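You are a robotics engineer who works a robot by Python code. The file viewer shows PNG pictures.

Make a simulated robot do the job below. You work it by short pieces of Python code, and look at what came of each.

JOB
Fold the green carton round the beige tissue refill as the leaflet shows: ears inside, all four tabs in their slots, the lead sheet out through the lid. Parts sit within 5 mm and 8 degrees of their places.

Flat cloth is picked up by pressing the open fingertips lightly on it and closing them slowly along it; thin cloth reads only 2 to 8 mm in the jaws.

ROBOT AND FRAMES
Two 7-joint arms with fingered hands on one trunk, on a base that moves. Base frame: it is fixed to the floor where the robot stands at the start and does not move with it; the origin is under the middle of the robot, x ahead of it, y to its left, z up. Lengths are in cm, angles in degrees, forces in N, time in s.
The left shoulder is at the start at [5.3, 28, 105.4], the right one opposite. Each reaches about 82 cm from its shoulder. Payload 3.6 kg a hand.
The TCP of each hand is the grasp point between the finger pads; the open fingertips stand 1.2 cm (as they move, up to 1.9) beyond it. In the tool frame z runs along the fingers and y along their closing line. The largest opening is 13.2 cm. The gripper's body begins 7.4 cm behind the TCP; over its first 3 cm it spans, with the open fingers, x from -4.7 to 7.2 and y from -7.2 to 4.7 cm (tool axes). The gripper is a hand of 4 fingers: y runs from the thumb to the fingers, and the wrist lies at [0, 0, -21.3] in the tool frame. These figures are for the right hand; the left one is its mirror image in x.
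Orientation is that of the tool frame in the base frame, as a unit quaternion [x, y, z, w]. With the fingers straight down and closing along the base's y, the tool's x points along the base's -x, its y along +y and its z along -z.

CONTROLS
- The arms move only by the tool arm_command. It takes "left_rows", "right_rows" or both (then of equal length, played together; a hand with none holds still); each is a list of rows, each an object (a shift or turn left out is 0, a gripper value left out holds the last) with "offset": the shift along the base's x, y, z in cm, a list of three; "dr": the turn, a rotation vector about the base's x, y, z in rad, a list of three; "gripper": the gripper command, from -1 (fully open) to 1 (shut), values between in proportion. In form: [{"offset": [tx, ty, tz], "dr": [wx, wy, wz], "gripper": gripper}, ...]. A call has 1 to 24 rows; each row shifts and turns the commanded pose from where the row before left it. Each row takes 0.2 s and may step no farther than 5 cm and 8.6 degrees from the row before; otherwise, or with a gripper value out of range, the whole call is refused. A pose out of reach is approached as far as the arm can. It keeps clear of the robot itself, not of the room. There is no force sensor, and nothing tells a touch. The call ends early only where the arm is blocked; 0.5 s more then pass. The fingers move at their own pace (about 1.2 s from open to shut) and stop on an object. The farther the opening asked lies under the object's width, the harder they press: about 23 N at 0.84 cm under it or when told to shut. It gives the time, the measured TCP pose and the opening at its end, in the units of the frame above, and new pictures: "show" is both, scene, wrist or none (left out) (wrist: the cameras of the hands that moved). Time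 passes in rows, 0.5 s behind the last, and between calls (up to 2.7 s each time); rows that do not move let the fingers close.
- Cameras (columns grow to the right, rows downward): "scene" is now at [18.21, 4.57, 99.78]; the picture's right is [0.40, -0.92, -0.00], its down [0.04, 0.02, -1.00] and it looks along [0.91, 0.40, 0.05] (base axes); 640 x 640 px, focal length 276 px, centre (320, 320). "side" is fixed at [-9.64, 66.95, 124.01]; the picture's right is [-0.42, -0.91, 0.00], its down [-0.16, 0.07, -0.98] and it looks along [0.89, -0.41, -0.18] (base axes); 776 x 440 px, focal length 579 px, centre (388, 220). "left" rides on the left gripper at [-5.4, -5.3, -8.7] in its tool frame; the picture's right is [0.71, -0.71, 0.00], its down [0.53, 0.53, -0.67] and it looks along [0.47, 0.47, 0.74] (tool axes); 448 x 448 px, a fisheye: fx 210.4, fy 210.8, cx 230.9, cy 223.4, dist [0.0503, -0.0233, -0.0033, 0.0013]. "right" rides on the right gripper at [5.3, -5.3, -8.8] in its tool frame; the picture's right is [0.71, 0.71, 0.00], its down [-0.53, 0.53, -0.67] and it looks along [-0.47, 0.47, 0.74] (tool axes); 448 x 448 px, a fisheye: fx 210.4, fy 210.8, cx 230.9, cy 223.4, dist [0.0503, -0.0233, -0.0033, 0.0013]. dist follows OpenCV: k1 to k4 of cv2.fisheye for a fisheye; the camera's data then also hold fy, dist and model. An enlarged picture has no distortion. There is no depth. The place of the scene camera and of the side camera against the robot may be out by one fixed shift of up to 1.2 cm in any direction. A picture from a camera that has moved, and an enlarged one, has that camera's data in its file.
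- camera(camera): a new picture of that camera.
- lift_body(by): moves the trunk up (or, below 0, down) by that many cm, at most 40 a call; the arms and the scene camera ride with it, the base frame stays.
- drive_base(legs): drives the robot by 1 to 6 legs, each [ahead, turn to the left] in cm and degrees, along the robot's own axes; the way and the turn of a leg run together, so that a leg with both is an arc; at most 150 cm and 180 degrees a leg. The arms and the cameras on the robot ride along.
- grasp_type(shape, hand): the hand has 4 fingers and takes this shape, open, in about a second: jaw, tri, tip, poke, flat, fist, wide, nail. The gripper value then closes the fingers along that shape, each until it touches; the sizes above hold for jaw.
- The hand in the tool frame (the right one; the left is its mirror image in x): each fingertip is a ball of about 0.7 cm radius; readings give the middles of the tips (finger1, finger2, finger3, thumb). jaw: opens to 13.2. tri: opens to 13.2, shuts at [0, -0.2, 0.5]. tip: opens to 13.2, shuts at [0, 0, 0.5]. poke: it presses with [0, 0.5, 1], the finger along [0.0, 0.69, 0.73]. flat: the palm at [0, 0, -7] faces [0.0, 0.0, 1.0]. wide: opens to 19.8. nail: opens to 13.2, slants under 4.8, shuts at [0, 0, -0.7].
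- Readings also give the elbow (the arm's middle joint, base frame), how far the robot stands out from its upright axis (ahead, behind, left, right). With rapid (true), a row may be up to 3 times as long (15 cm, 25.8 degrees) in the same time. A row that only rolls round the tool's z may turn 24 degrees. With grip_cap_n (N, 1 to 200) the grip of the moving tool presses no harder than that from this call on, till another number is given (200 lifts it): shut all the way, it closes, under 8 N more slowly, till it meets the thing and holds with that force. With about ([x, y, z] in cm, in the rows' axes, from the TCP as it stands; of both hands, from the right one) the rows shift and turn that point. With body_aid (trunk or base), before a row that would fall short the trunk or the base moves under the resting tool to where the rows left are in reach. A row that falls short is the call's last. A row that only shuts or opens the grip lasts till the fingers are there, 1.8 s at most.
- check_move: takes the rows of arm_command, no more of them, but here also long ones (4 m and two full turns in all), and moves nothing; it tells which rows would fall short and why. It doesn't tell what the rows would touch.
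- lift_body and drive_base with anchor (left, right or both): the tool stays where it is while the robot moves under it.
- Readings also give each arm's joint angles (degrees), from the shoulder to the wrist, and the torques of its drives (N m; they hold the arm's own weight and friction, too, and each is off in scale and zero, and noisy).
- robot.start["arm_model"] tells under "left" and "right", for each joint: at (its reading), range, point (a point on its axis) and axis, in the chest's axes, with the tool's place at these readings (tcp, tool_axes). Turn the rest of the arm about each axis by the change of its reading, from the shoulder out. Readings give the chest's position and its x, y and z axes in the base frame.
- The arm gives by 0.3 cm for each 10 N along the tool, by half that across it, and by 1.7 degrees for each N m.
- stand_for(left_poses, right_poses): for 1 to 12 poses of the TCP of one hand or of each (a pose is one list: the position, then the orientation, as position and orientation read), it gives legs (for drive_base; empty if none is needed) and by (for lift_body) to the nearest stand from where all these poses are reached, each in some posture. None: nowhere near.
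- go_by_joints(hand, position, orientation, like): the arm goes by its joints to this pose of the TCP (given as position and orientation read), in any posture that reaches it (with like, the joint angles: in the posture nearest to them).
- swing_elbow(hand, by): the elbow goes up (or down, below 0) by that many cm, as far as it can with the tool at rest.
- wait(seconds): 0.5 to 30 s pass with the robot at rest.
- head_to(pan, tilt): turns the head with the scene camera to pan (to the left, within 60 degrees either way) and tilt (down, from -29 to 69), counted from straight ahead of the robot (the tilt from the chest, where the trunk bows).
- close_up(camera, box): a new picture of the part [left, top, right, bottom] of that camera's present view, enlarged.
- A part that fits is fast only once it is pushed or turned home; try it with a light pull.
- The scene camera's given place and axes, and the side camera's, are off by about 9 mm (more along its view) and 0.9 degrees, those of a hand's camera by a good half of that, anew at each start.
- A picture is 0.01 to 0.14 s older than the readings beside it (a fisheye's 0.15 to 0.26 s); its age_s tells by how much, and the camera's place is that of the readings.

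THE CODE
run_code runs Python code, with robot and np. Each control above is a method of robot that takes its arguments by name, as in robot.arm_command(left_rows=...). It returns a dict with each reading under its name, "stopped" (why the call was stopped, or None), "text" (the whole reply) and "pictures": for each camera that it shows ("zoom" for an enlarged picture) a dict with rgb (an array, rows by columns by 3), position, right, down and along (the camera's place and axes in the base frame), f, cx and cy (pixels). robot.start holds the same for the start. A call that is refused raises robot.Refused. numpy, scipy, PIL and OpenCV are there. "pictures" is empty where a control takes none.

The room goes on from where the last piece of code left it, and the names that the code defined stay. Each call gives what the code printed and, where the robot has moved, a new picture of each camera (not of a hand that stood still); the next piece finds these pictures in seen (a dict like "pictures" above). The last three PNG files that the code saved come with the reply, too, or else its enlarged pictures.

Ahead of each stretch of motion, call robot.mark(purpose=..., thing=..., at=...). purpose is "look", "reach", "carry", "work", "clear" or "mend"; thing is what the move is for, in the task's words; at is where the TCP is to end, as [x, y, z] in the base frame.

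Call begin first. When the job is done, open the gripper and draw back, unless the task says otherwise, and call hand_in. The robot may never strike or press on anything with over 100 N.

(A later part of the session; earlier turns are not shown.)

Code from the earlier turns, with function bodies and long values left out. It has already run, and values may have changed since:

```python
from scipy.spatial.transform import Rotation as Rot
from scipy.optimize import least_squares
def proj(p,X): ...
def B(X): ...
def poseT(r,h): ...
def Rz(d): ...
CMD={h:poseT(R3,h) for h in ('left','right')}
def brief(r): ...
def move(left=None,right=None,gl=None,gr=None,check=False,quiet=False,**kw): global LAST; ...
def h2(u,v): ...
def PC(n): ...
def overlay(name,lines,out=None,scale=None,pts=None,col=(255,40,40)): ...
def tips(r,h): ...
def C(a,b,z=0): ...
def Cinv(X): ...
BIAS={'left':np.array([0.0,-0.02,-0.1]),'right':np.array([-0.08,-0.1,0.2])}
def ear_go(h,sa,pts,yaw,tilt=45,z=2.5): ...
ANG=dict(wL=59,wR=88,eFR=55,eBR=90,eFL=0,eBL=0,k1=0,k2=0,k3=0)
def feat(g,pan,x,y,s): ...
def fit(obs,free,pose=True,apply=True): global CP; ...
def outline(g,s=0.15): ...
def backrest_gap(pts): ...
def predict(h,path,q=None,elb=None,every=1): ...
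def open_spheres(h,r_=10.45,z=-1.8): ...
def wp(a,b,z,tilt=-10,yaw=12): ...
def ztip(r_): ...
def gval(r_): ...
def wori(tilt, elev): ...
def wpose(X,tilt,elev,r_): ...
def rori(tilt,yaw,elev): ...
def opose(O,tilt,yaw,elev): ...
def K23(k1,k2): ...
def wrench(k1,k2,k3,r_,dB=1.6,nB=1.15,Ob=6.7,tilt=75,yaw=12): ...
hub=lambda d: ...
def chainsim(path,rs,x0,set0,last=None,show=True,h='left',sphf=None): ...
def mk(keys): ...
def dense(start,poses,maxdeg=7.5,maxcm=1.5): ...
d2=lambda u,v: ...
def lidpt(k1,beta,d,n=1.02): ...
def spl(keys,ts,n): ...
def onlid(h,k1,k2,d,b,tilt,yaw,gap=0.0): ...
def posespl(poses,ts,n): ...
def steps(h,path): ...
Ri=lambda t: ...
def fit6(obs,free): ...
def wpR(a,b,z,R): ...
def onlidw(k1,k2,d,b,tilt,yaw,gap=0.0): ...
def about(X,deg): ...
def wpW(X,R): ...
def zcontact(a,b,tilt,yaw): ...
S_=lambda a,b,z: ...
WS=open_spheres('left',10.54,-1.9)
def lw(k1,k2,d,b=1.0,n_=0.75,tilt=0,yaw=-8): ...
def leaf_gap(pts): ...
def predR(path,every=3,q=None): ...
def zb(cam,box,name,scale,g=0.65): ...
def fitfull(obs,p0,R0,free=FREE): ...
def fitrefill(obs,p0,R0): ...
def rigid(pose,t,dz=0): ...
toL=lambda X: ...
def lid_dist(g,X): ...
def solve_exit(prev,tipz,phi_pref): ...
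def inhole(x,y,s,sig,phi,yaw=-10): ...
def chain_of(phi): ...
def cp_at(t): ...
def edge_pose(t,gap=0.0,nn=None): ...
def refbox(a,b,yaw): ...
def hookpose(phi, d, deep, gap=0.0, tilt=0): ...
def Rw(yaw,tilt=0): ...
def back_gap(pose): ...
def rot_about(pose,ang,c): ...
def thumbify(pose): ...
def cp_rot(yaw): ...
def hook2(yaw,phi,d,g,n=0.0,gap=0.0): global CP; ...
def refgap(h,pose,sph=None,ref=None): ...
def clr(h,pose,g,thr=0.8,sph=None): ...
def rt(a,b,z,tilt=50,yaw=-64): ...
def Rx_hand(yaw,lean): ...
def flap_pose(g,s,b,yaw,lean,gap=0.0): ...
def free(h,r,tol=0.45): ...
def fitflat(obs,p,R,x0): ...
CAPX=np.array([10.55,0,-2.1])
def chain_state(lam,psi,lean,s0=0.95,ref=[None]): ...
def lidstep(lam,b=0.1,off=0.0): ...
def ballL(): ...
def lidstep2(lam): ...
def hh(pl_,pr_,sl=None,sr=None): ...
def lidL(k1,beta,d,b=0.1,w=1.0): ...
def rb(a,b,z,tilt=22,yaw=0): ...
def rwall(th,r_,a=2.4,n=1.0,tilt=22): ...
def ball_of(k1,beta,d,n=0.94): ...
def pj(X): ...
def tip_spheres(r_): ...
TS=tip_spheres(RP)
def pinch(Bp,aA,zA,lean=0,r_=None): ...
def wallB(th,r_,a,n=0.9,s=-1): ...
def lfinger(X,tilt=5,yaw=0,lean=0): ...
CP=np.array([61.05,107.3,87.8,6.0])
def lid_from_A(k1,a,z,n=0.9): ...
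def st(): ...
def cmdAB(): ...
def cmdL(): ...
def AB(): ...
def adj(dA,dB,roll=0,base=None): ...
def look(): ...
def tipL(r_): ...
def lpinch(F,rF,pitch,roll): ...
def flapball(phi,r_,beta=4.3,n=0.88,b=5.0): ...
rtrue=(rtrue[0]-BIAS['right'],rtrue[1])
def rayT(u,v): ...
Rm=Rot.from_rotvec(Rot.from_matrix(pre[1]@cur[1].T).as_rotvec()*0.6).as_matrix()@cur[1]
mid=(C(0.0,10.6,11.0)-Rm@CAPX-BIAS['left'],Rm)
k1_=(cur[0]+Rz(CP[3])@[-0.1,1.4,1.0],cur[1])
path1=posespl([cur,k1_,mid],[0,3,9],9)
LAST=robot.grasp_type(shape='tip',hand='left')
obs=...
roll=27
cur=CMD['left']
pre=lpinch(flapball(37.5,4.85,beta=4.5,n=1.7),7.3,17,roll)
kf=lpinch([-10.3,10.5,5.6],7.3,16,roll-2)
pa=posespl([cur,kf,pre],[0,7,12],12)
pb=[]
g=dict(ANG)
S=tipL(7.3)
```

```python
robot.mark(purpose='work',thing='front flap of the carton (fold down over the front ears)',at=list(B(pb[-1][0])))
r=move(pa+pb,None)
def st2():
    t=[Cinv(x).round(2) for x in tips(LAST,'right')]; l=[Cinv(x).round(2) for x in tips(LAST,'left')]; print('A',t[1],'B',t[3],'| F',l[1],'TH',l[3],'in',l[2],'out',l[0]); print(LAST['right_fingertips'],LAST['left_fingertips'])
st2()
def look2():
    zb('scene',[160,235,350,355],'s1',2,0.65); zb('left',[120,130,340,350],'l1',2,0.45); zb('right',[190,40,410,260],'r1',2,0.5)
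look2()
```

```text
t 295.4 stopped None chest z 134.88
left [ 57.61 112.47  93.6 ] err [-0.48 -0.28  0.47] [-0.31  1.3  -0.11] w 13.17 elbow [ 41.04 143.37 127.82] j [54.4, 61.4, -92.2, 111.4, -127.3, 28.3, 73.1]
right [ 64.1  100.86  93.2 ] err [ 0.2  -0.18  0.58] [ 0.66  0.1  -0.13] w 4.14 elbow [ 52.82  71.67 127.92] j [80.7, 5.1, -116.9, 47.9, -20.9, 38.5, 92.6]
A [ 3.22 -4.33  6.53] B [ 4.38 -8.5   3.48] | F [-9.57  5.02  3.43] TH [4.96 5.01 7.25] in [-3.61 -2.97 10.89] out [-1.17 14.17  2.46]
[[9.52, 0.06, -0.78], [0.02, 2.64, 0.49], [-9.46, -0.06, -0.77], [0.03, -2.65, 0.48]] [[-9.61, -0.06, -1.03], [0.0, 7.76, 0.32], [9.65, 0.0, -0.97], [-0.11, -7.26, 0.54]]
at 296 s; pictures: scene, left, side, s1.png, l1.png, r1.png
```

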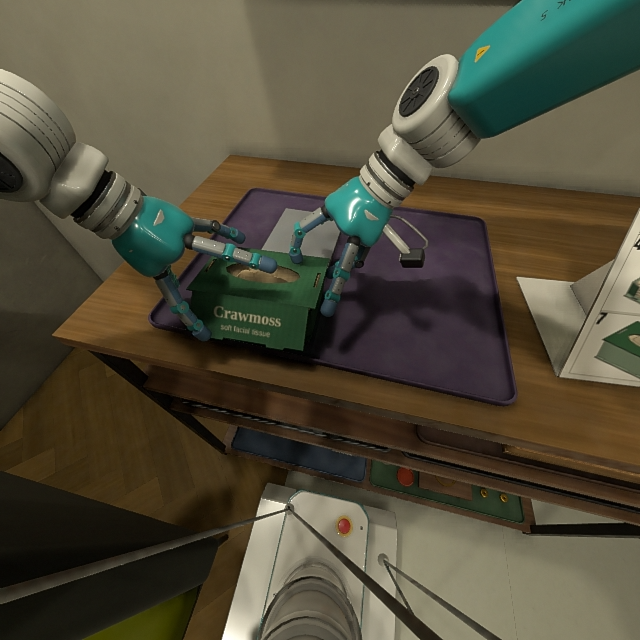

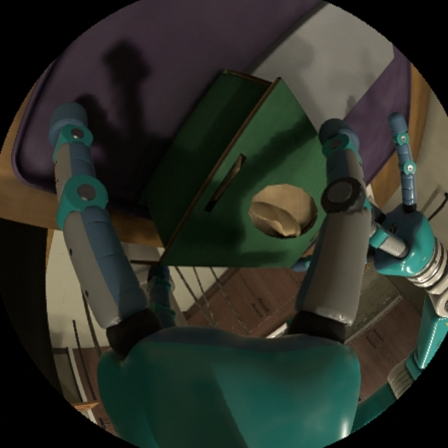

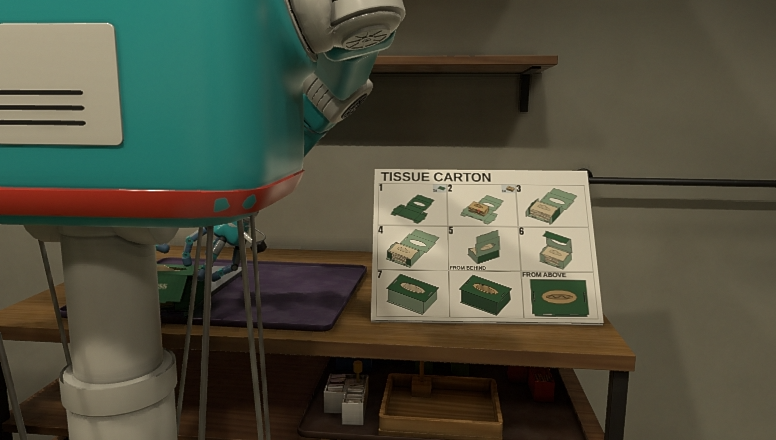

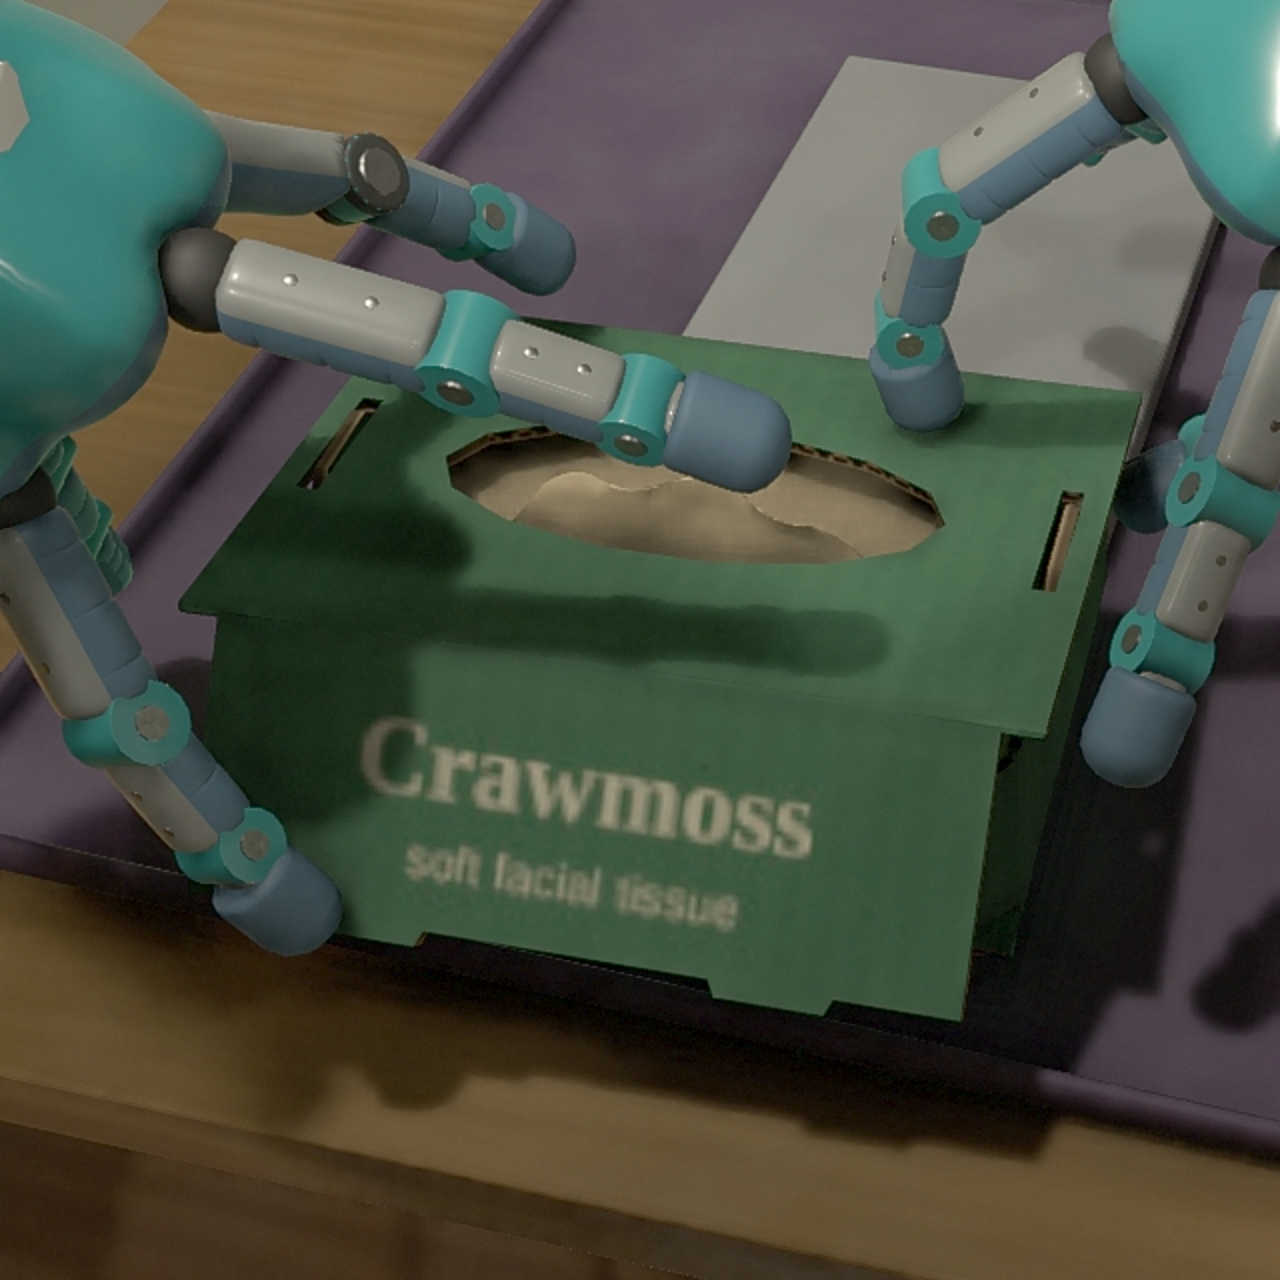

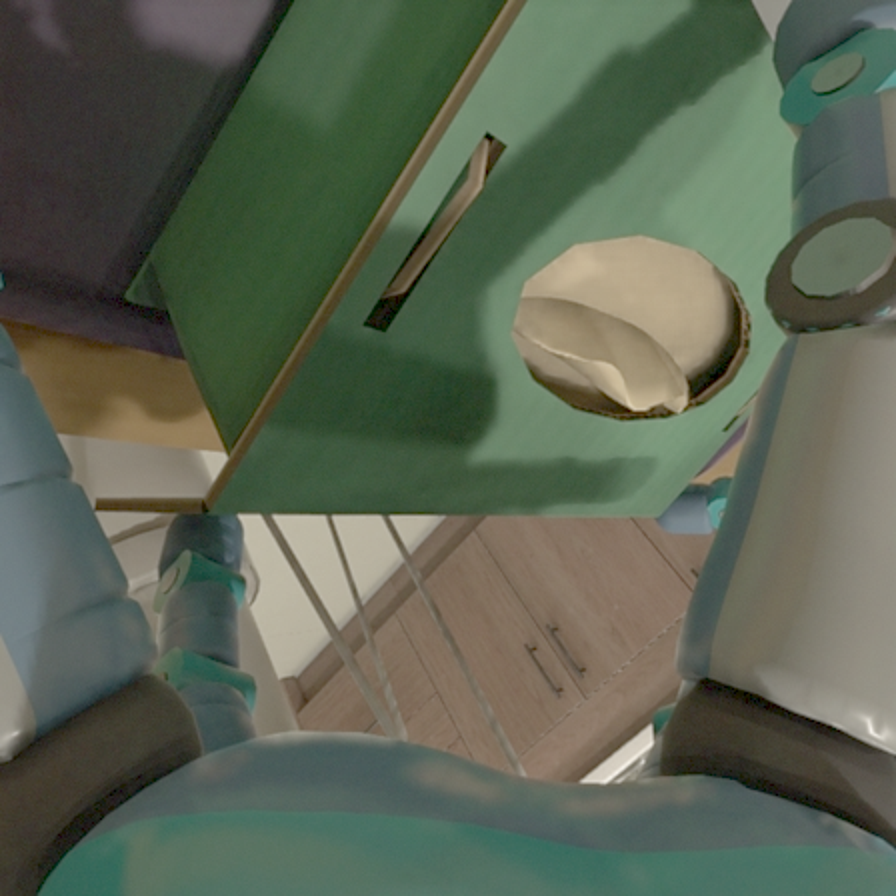

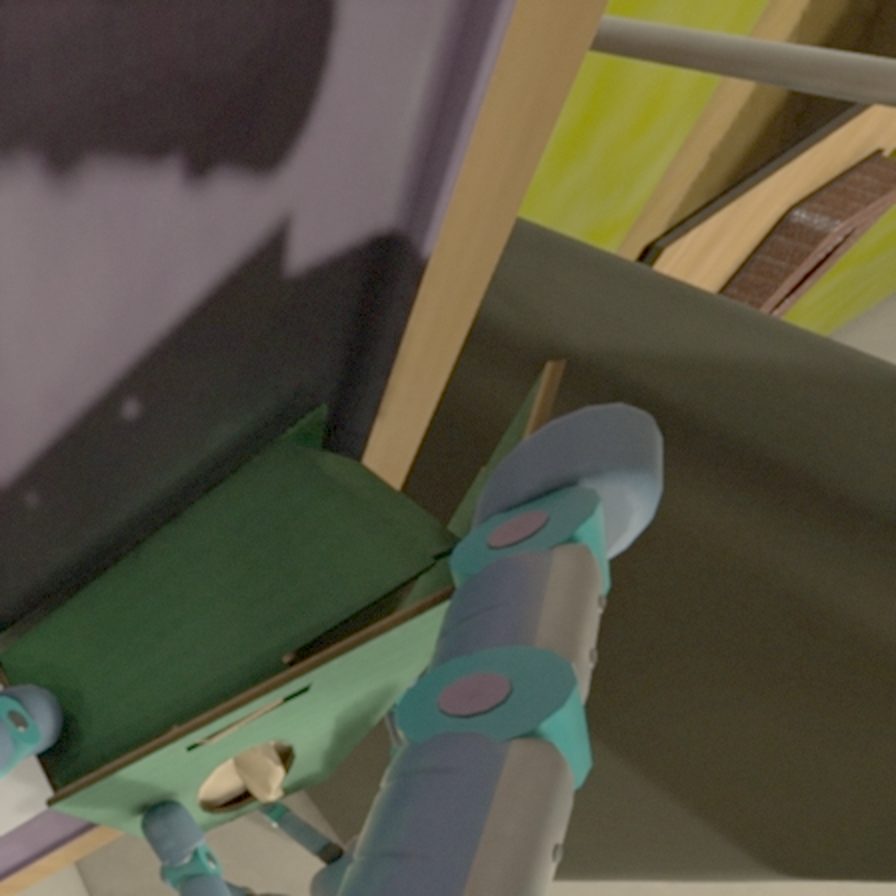

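```python
obs=[('s1','lid',10.47,8.42,-0.15,178,604),('s1','lid',10.47,-8.42,-0.15,1044,733),('s1','lid',-0.05,-8.42,-0.15,1141,394),
('s1','flap',5.39,-7.62,-0.15,962,1020),('s1','flap',5.39,2.7,-0.15,426,933),('s1','flap',5.39,-2.7,-0.15,708,978),
('s1','base',-5.91,-7.72,-0.15,1014,955),('s1','lid',6.76,7.84,-0.15,298,487),('s1','lid',3.75,7.84,-0.15,363,399),('s1','lid',6.76,-7.84,-0.15,1056,592),('s1','lid',3.75,-7.84,-0.15,1084,493)]
fit(obs,['k1','k2','k3']); print('beta',180-ANG['k1']-ANG['k2'])
def earfit(pic,pan,pts,ref):
    # ref: wall points in the same picture used to take out the camera's offset
    pc=PC(pic)
    def f(x):
        g=dict(ANG); g[pan]=x[0]; e=[]
        for pn,a,b,s,u,v in pts+ref:
            X=C(*(feat(g,pn,a,b,s)+x[1:4])); e.append(proj(pc,B(X))-h2(u,v))
        return np.r_[np.concatenate(e),x[1:4]*2]
    s=least_squares(f,[40,0,0,0]); print(pan,s.x.round(2),np.hypot(*s.fun[:-3].reshape(-1,2).T).round(1))
earfit('r1','eFR',[('eFR',3.0,0.58,-0.15,360,461),('eFR',3.0,4.5,-0.15,458,541)],[('wR',-4.86,5.38,-0.15,434,561),('base',-5.91,-7.72,-0.15,325,404),('wR',-1.43,5.38,-0.15,283,659)])
zb('left',[130,160,230,270],'l2',2,0.4); zb('right',[255,130,345,220],'r2',2,0.4)
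overlay('l2',outline(ANG,-0.15),out='a',scale=2)
print(LAST['left_joint torques'],LAST['right_joint torques'])
```

```text
pose [ 59.98 107.43  87.8    2.27] {'k1': 90.3, 'k2': 84.5, 'k3': 45.5} res [0.5 1.9 0.7 0.2 1.2 2.6 1.  0.9 2.  0.5 1.9]
beta 5.181947049147624
eFR [43.06 -0.02  0.09  0.02] [1.1 2.3 0.5 1.3 1.6]
[9.21, 4.9, 2.17, -1.1, -0.85, 0.35, -0.33] [8.9, 0.84, 2.21, 0.51, -0.52, 0.2, -0.03]
at 296 s; pictures: l2.png, r2.png, a.png
```

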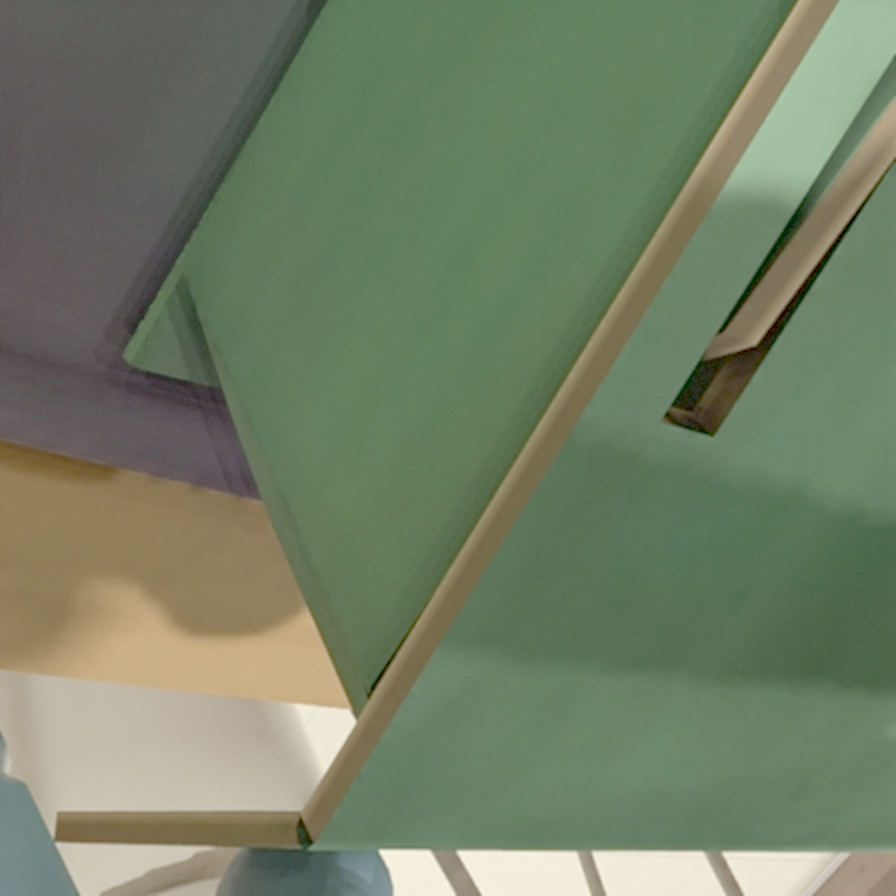

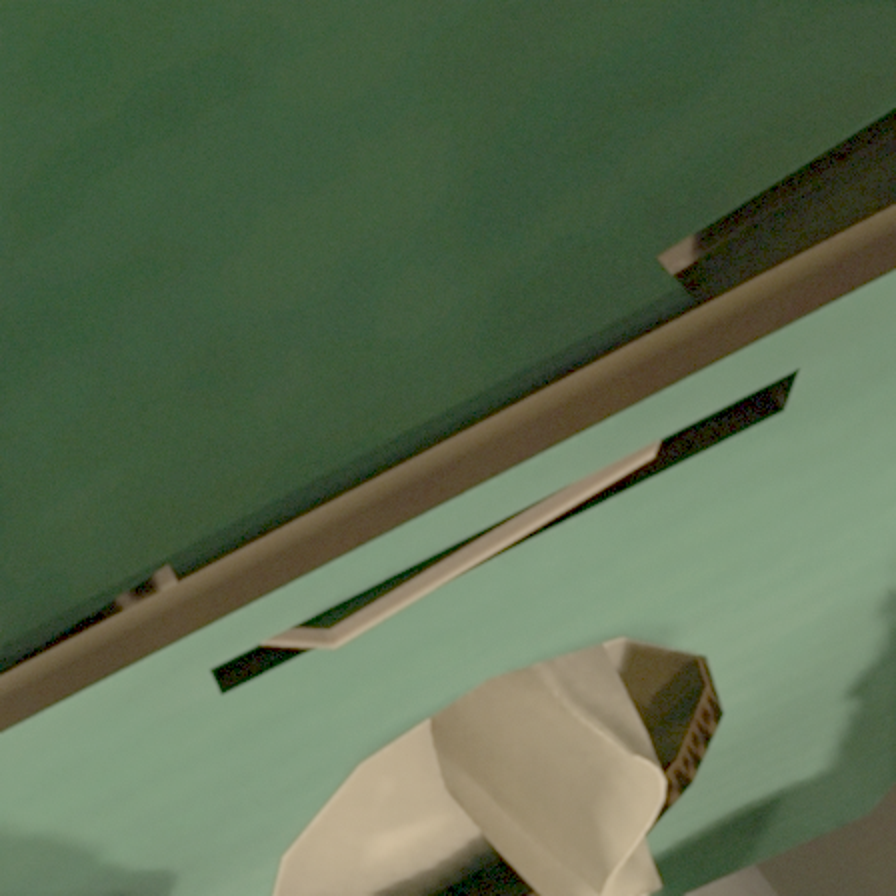

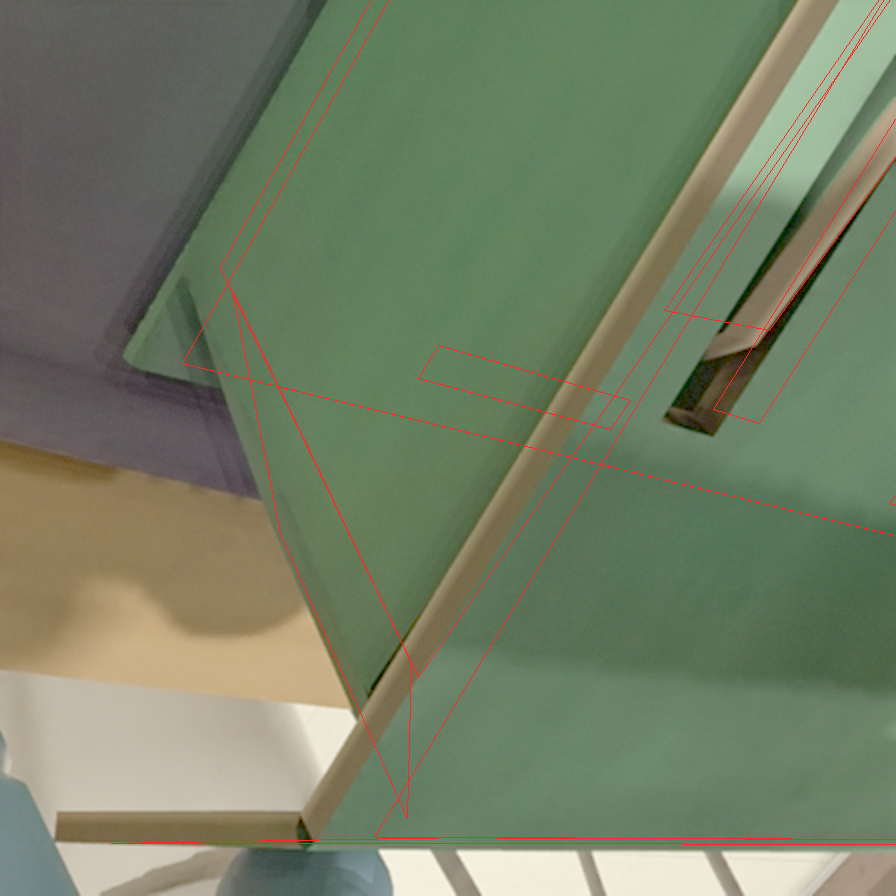

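```python
pc=PC('l2')
ref=[('base',-5.91,7.72,0.0,127,357),('wL',-4.86,5.38,-0.15,371,695),('lid',6.76,7.84,-0.15,662,417),('lid',6.76,7.41,-0.15,713,435),('lid',10.47,8.42,-0.15,312,850),('flap',5.39,7.62,-0.15,55,840)]
def f(x): return np.r_[np.concatenate([proj(pc,B(C(*(feat(ANG,pn,a,b,s)+x))))-h2(u,v) for pn,a,b,s,u,v in ref]),x*2]
s=least_squares(f,np.zeros(3)); off=s.x; print(off,np.hypot(*s.fun[:-3].reshape(-1,2).T).round(1))
L=[]
for e in (35,40,45,50):
    g=dict(ANG); g['eFL']=e; L.append([C(*(feat(g,'eFL',a,b,-0.15)+off)) for a,b in [(0,0.33),(3,0.58),(3,4.5)]])
overlay('l2',L,out='a',scale=2)
zb('scene',[270,280,340,350],'s4',2,0.4)
for a_ in (-0.85,-0.7,-0.55):
  for s_,b_ in ((1,0.12),(-1,0.12)):
    d=np.array([-4.8-(a_-4.35),7.64-(6.95+s_*b_)]); print(a_,s_,round(np.degrees(np.arctan2(d[1],d[0])-np.arcsin(0.15/np.hypot(*d))),1),end=' | ')
```

```text
[-0.09  0.43  0.06] [5.4 4.9 2.3 4.4 1.9 8.2]
-0.85 1 42.5 | -0.85 -1 54.2 | -0.7 1 52.4 | -0.7 -1 62.7 | -0.55 1 65.0 | -0.55 -1 72.4 |
at 296 s; pictures: a.png, s4.png
```

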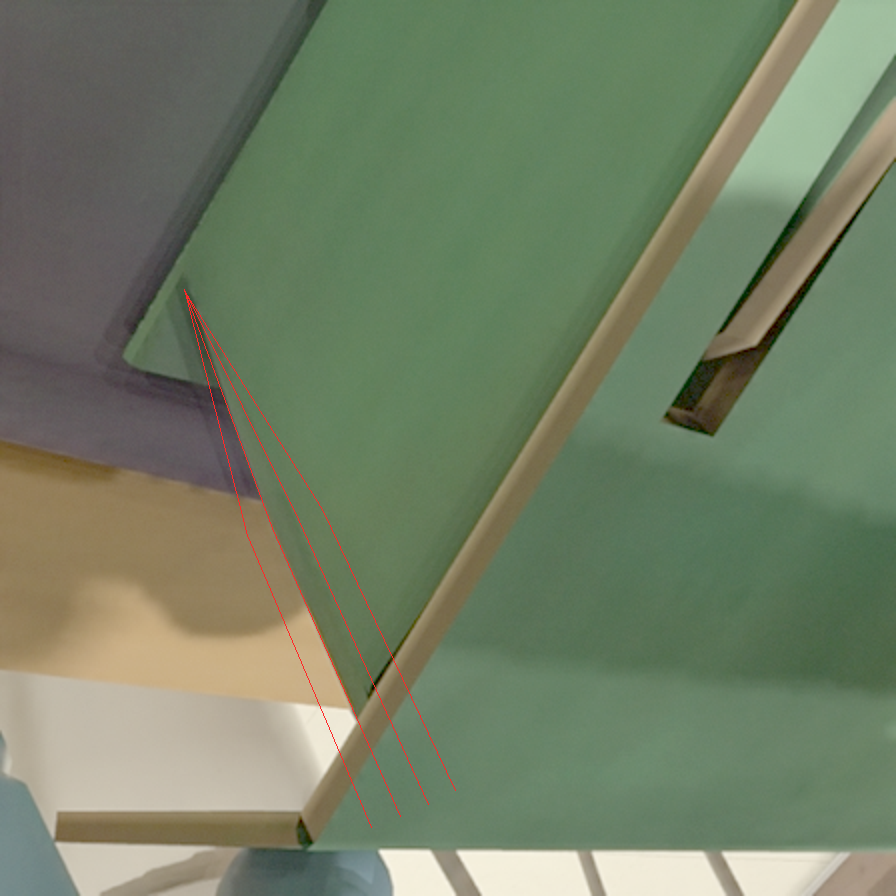

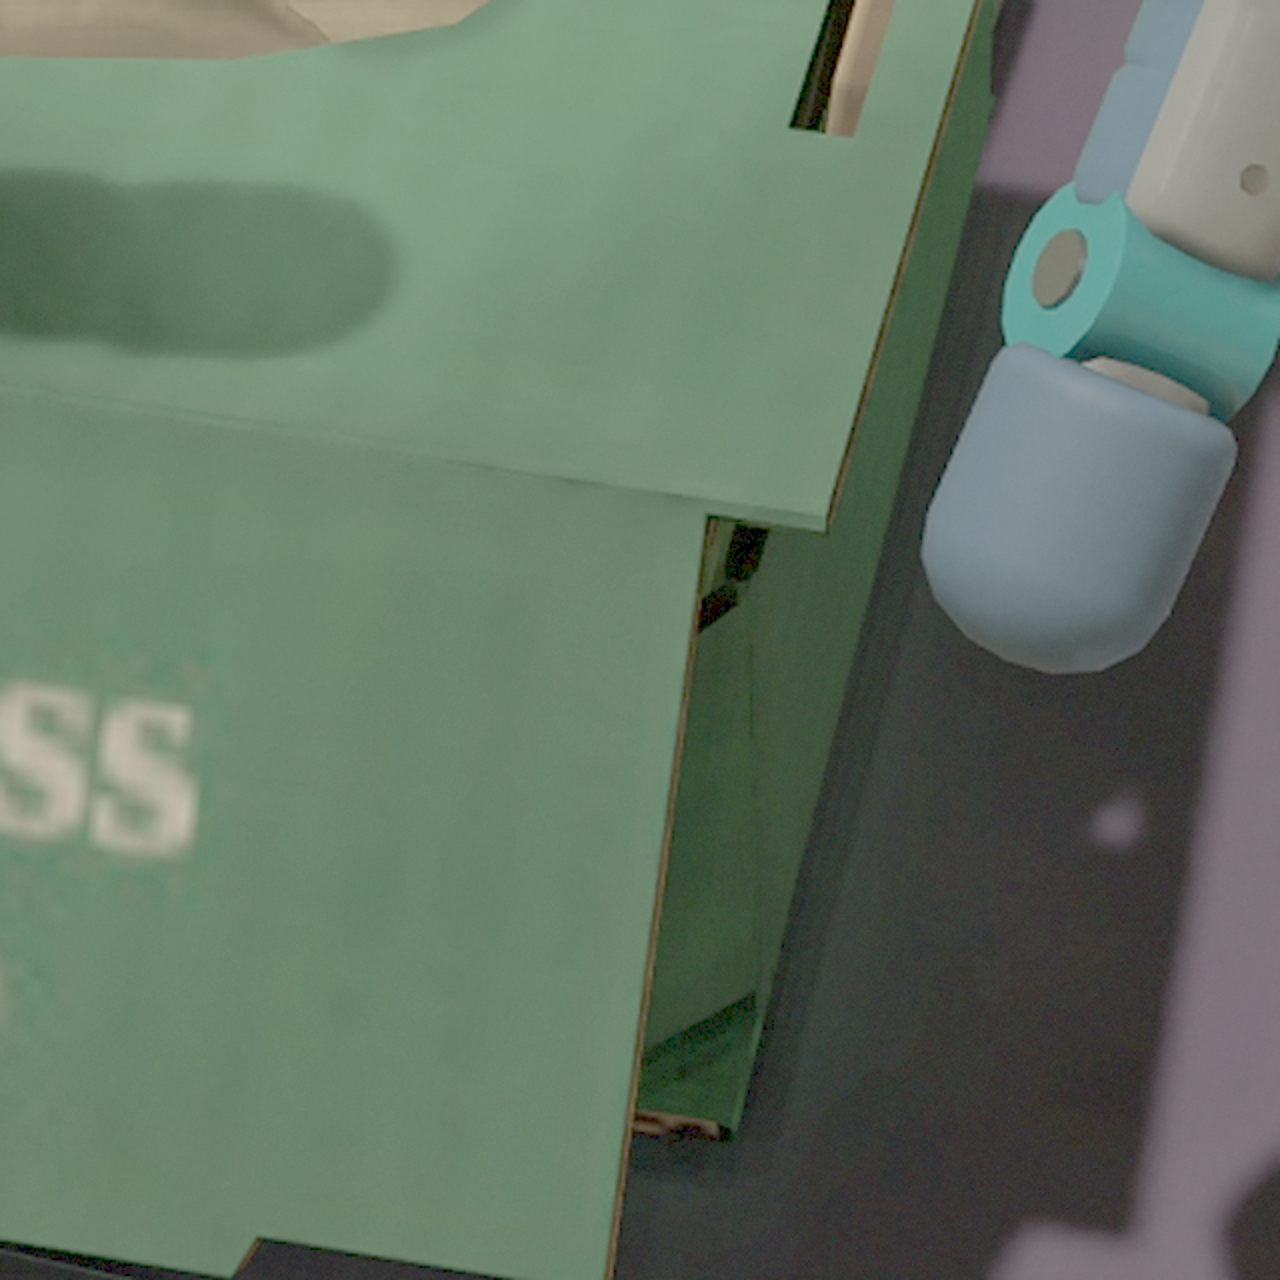

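```python
ANG.update(eFL=40,eFR=43); cur=CMD['left']
Fc=Cinv(cur[0]+BIAS['left']+cur[1]@[0,7.3,0.5]); print('cmd F',Fc)
kA=lpinch([-10.6,5,5.2],7.3,15,roll)
F0=flapball(39.5,3.2,beta=5.0,n=0.88); print(F0)
kB=lpinch([-9.4,5,6.3],7.3,7,roll); kC=lpinch(F0+[0.05,0,1.3],7.3,2,roll); kD=lpinch(F0+[0,0,0.15],7.3,1.5,roll)
pa=posespl([cur,kA,kB,kC,kD],[0,4,9,12,16],16)
g=dict(ANG); S=tipL(7.3)
for i,p_ in enumerate(pa):
    tp=[Cinv(p_[0]+BIAS['left']+p_[1]@np.array(t)).round(1) for t in ([0,7.3,0.5],[0,-7.3,0.5],[9.65,0,-1])]
    print(i,tp,clr('left',p_,g,0.5,S),hh(p_,rtrue,S,TS))
print(steps('left',pa)); predict('left',pa,every=5)
```

```text
cmd F [-8.61  5.01  2.89]
[-8.22  5.    4.93]
0 [array([-9.4,  5. ,  3.6]), array([4.6, 5. , 7.9]), array([-4.1, -2.9, 11.2])] {'f2-flap': -0.23} 6.0
1 [array([-10. ,   5. ,   4.3]), array([4. , 5. , 8.5]), array([-4.6, -2.9, 11.9])] {} 6.6
2 [array([-10.4,   5. ,   4.9]), array([3.6, 5. , 8.9]), array([-5. , -2.9, 12.4])] {} 7.0
3 [array([-10.6,   5. ,   5.2]), array([3.5, 5. , 9. ]), array([-5. , -2.9, 12.6])] {} 7.1
4 [array([-10.5,   5. ,   5.4]), array([3.6, 5. , 8.9]), array([-4.8, -2.9, 12.7])] {} 6.9
5 [array([-10.4,   5. ,   5.6]), array([3.9, 5. , 8.7]), array([-4.5, -2.9, 12.7])] {} 6.6
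6 [array([-10.1,   5. ,   5.8]), array([4.3, 5. , 8.5]), array([-4. , -2.9, 12.8])] {} 6.1
7 [array([-9.7,  5. ,  6.1]), array([4.7, 5. , 8.3]), array([-3.4, -2.9, 12.8])] {} 5.6
8 [array([-9.4,  5. ,  6.3]), array([5.1, 5. , 8.1]), array([-2.9, -2.9, 12.9])] {} 5.1
9 [array([-8.9,  5. ,  6.4]), array([5.6, 5. , 7.7]), array([-2.2, -2.9, 12.8])] {} 4.4
10 [array([-8.4,  5. ,  6.4]), array([6.2, 5. , 7.2]), array([-1.4, -2.9, 12.5])] {} 3.7
11 [array([-8.2,  5. ,  6.2]), array([6.4, 5. , 6.7]), array([-1.1, -2.9, 12.2])] {} 3.4
12 [array([-8.2,  5. ,  6. ]), array([6.4, 5. , 6.4]), array([-1.1, -2.9, 11.9])] {} 3.4
13 [array([-8.2,  5. ,  5.7]), array([6.4, 5. , 6.1]), array([-1. , -2.9, 11.6])] {} 3.3
14 [array([-8.2,  5. ,  5.4]), array([6.4, 5. , 5.8]), array([-1. , -2.9, 11.3])] {'th-back': 0.47, 'f2-flap': 0.38} 3.3
15 [array([-8.2,  5. ,  5.1]), array([6.4, 5. , 5.5]), array([-1.1, -2.9, 11. ])] {'th-back': 0.36, 'th-lid': 0.4, 'f2-flap': 0.15} 3.3
[1.1 2. ]
0 [  53.   62.  -91.  113. -131.   29.   75.] elbow [ 40.33 143.75 127.77] err 0.0 gap 15.7
5 [  57.   63.  -93.  114. -121.   30.   71.] elbow [ 40.98 143.78 129.59] err 0.0 gap 16.9
10 [ 61.  59. -94. 103. -91.  33.  50.] elbow [ 43.24 141.9  129.99] err 0.0 gap 17.5
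15 [ 60.  57. -93.  99. -88.  34.  46.] elbow [ 43.53 141.29 128.86] err 0.0 gap 17.0
at 296 s; pictures: none, as the robot has not moved
```

```python
F0=flapball(39.5,3.4,beta=5.0,n=0.88)
kC=lpinch(F0+[0.1,0,1.5],7.3,2.5,roll); kD=lpinch(F0+[0,0,0.15],7.3,2,roll)
pa=posespl([cur,kA,kB,kC,kD],[0,4,9,12,16],16)
robot.mark(purpose='mend',thing='front flap of the carton (stuck on the front ears: take it higher up)',at=list(B(pa[-1][0])))
r=move(pa,None); st2(); look2()
```

```text
t 299.4 stopped None chest z 134.69
left [ 58.74 112.54  93.23] err [-0.02 -0.27 -0.1 ] [-0.12 -0.2  -0.06] w 13.15 elbow [ 43.94 141.45 129.37] j [61.8, 57.7, -96.2, 101.3, -89.8, 31.7, 48.8]
right [ 64.11 100.88  93.17] err [ 0.21 -0.17  0.55] [0.73 0.21 0.01] w 4.13 elbow [ 52.91  71.38 128.39] j [80.9, 5.2, -116.9, 48.3, -20.9, 38.5, 92.6]
A [ 3.19 -4.37  6.5 ] B [ 4.34 -8.53  3.44] | F [-8.22  4.97  4.75] TH [6.24 5.   5.18] in [-1.24 -2.99 10.69] out [-0.83 14.18  1.97]
[[9.52, 0.06, -0.78], [0.02, 2.64, 0.49], [-9.46, -0.06, -0.77], [0.03, -2.65, 0.48]] [[-9.61, -0.06, -1.03], [-0.01, 7.21, 0.45], [9.65, 0.0, -0.97], [-0.11, -7.26, 0.54]]
at 299 s; pictures: scene, left, side, s1.png, l1.png, r1.png
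```

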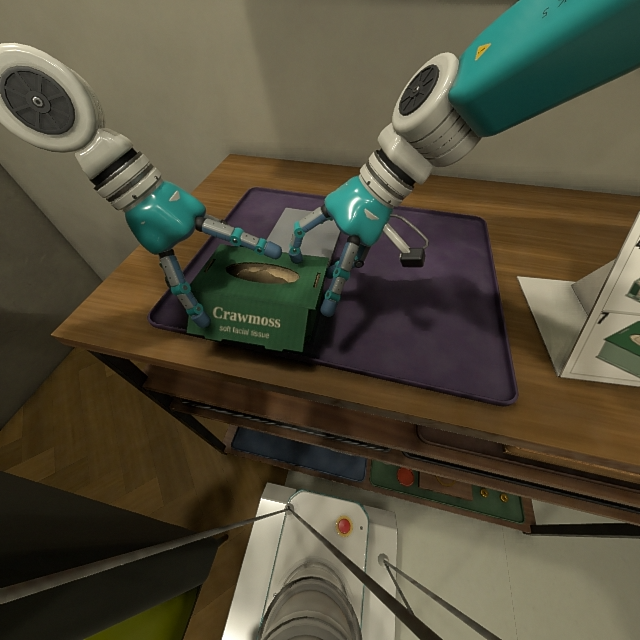

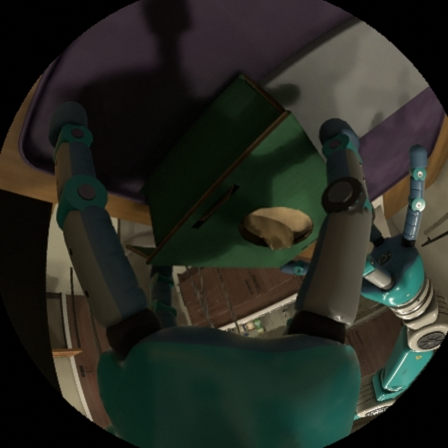

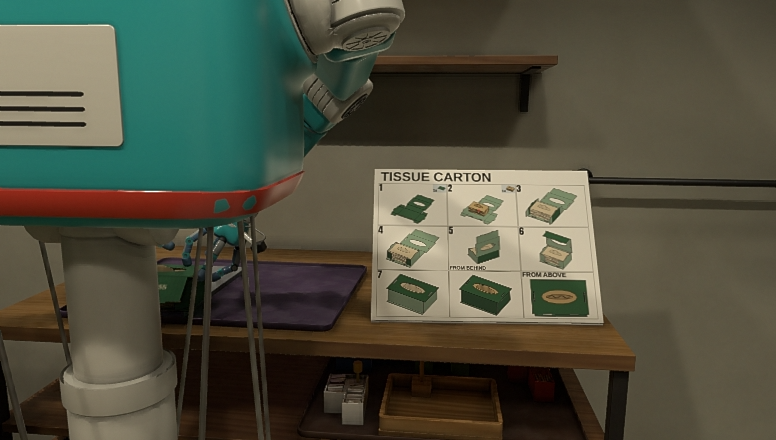

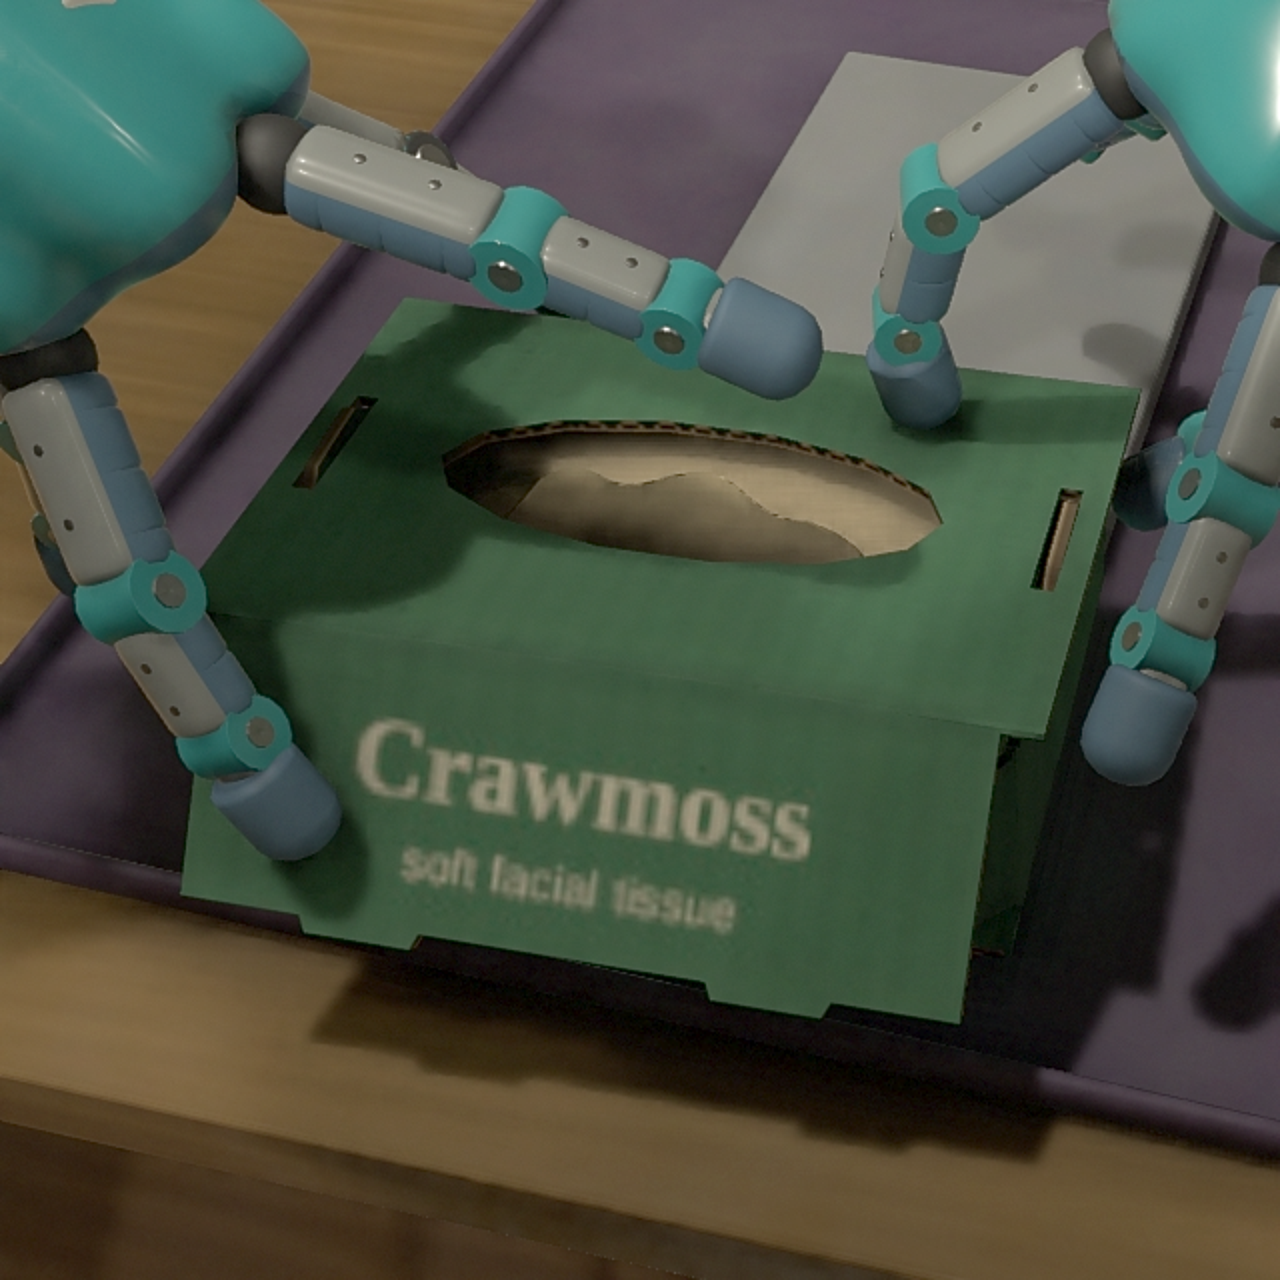

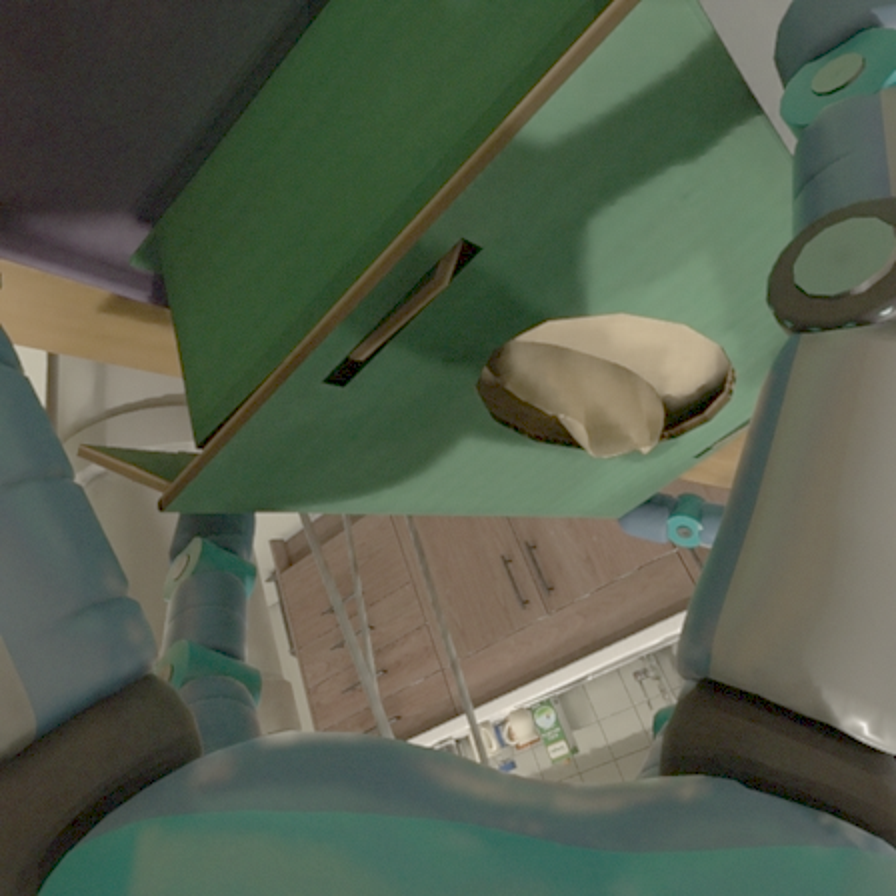

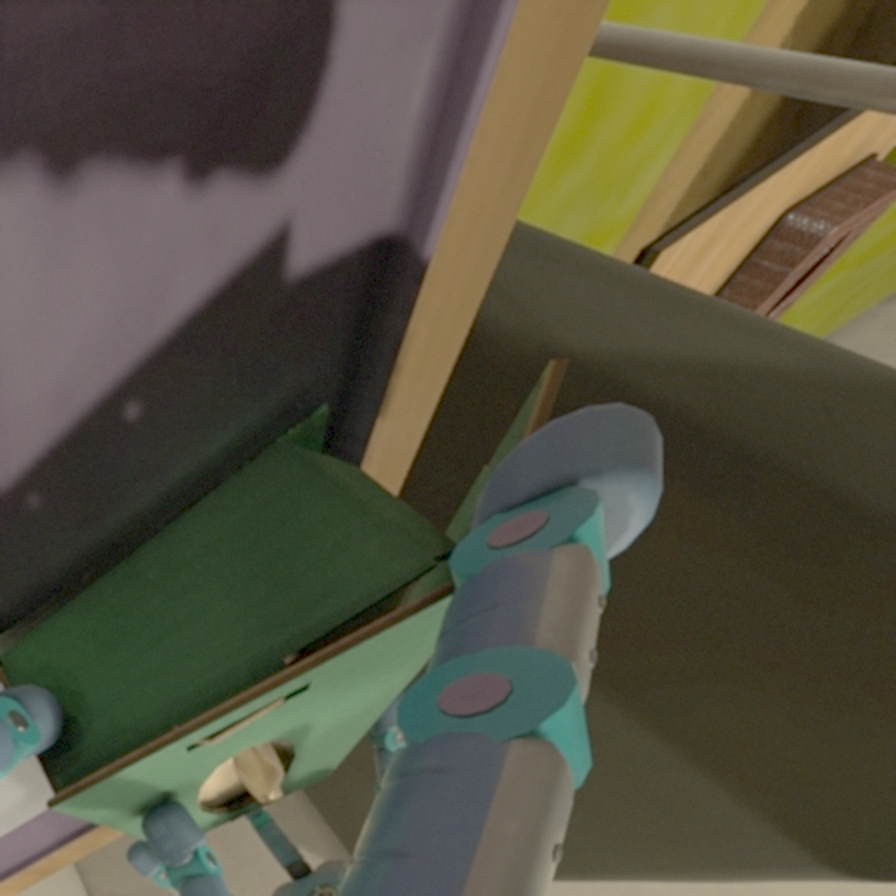

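```python
obs=[('s1','lid',10.47,-8.42,-0.15,1044,733),('s1','lid',-0.05,-8.42,-0.15,1140,390),('s1','lid',-0.05,8.42,-0.15,403,299),
('s1','flap',5.39,-7.62,-0.15,962,1023),('s1','flap',5.39,7.62,-0.15,180,893),('s1','flap',5.39,2.7,-0.15,420,936),('s1','flap',5.39,-2.7,-0.15,705,982),
('s1','base',-5.91,-7.72,-0.15,1013,955),('s1','lid',6.76,7.84,-0.15,293,486),('s1','lid',3.75,7.84,-0.15,359,397),('s1','lid',6.76,-7.84,-0.15,1055,590),('s1','lid',3.75,-7.84,-0.15,1082,491)]
fit(obs,['k1','k2','k3']); print('beta',180-ANG['k1']-ANG['k2'],'phi',ANG['k3']-(180-ANG['k1']-ANG['k2'])); st2()
overlay('s1',outline(ANG,-0.15),out='a',scale=2,pts=[(t,0.75) for t in tips(LAST,'left')])
zb('left',[260,90,380,210],'l2',2,0.45); overlay('l2',outline(ANG,-0.15),out='b',scale=2,pts=[(t,0.75) for t in tips(LAST,'left')[3:]])
lt=poseT(LAST,'left'); print(clr('left',(lt[0]-BIAS['left'],lt[1]),ANG,0.8,tipL(7.25)))
```

```text
pose [ 59.92 107.45  87.8    2.46] {'k1': 89.7, 'k2': 85.6, 'k3': 43.8} res [1.6 0.9 2.4 0.9 1.3 1.7 2.8 1.  1.4 2.1 0.7 1.4]
beta 4.68499563481906 phi 39.11336293685661
A [ 3.23 -4.4   6.5 ] B [ 4.37 -8.57  3.44] | F [-8.15  4.97  4.75] TH [6.31 4.95 5.18] in [-1.2  -3.01 10.69] out [-0.73 14.15  1.97]
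[[9.52, 0.06, -0.78], [0.02, 2.64, 0.49], [-9.46, -0.06, -0.77], [0.03, -2.65, 0.48]] [[-9.61, -0.06, -1.03], [-0.01, 7.21, 0.45], [9.65, 0.0, -0.97], [-0.11, -7.26, 0.54]]
{'f2-eFL': 0.62, 'th-back': 0.18, 'th-lid': 0.23, 'f2-flap': -0.13}
at 299 s; pictures: a.png, l2.png, b.png
```

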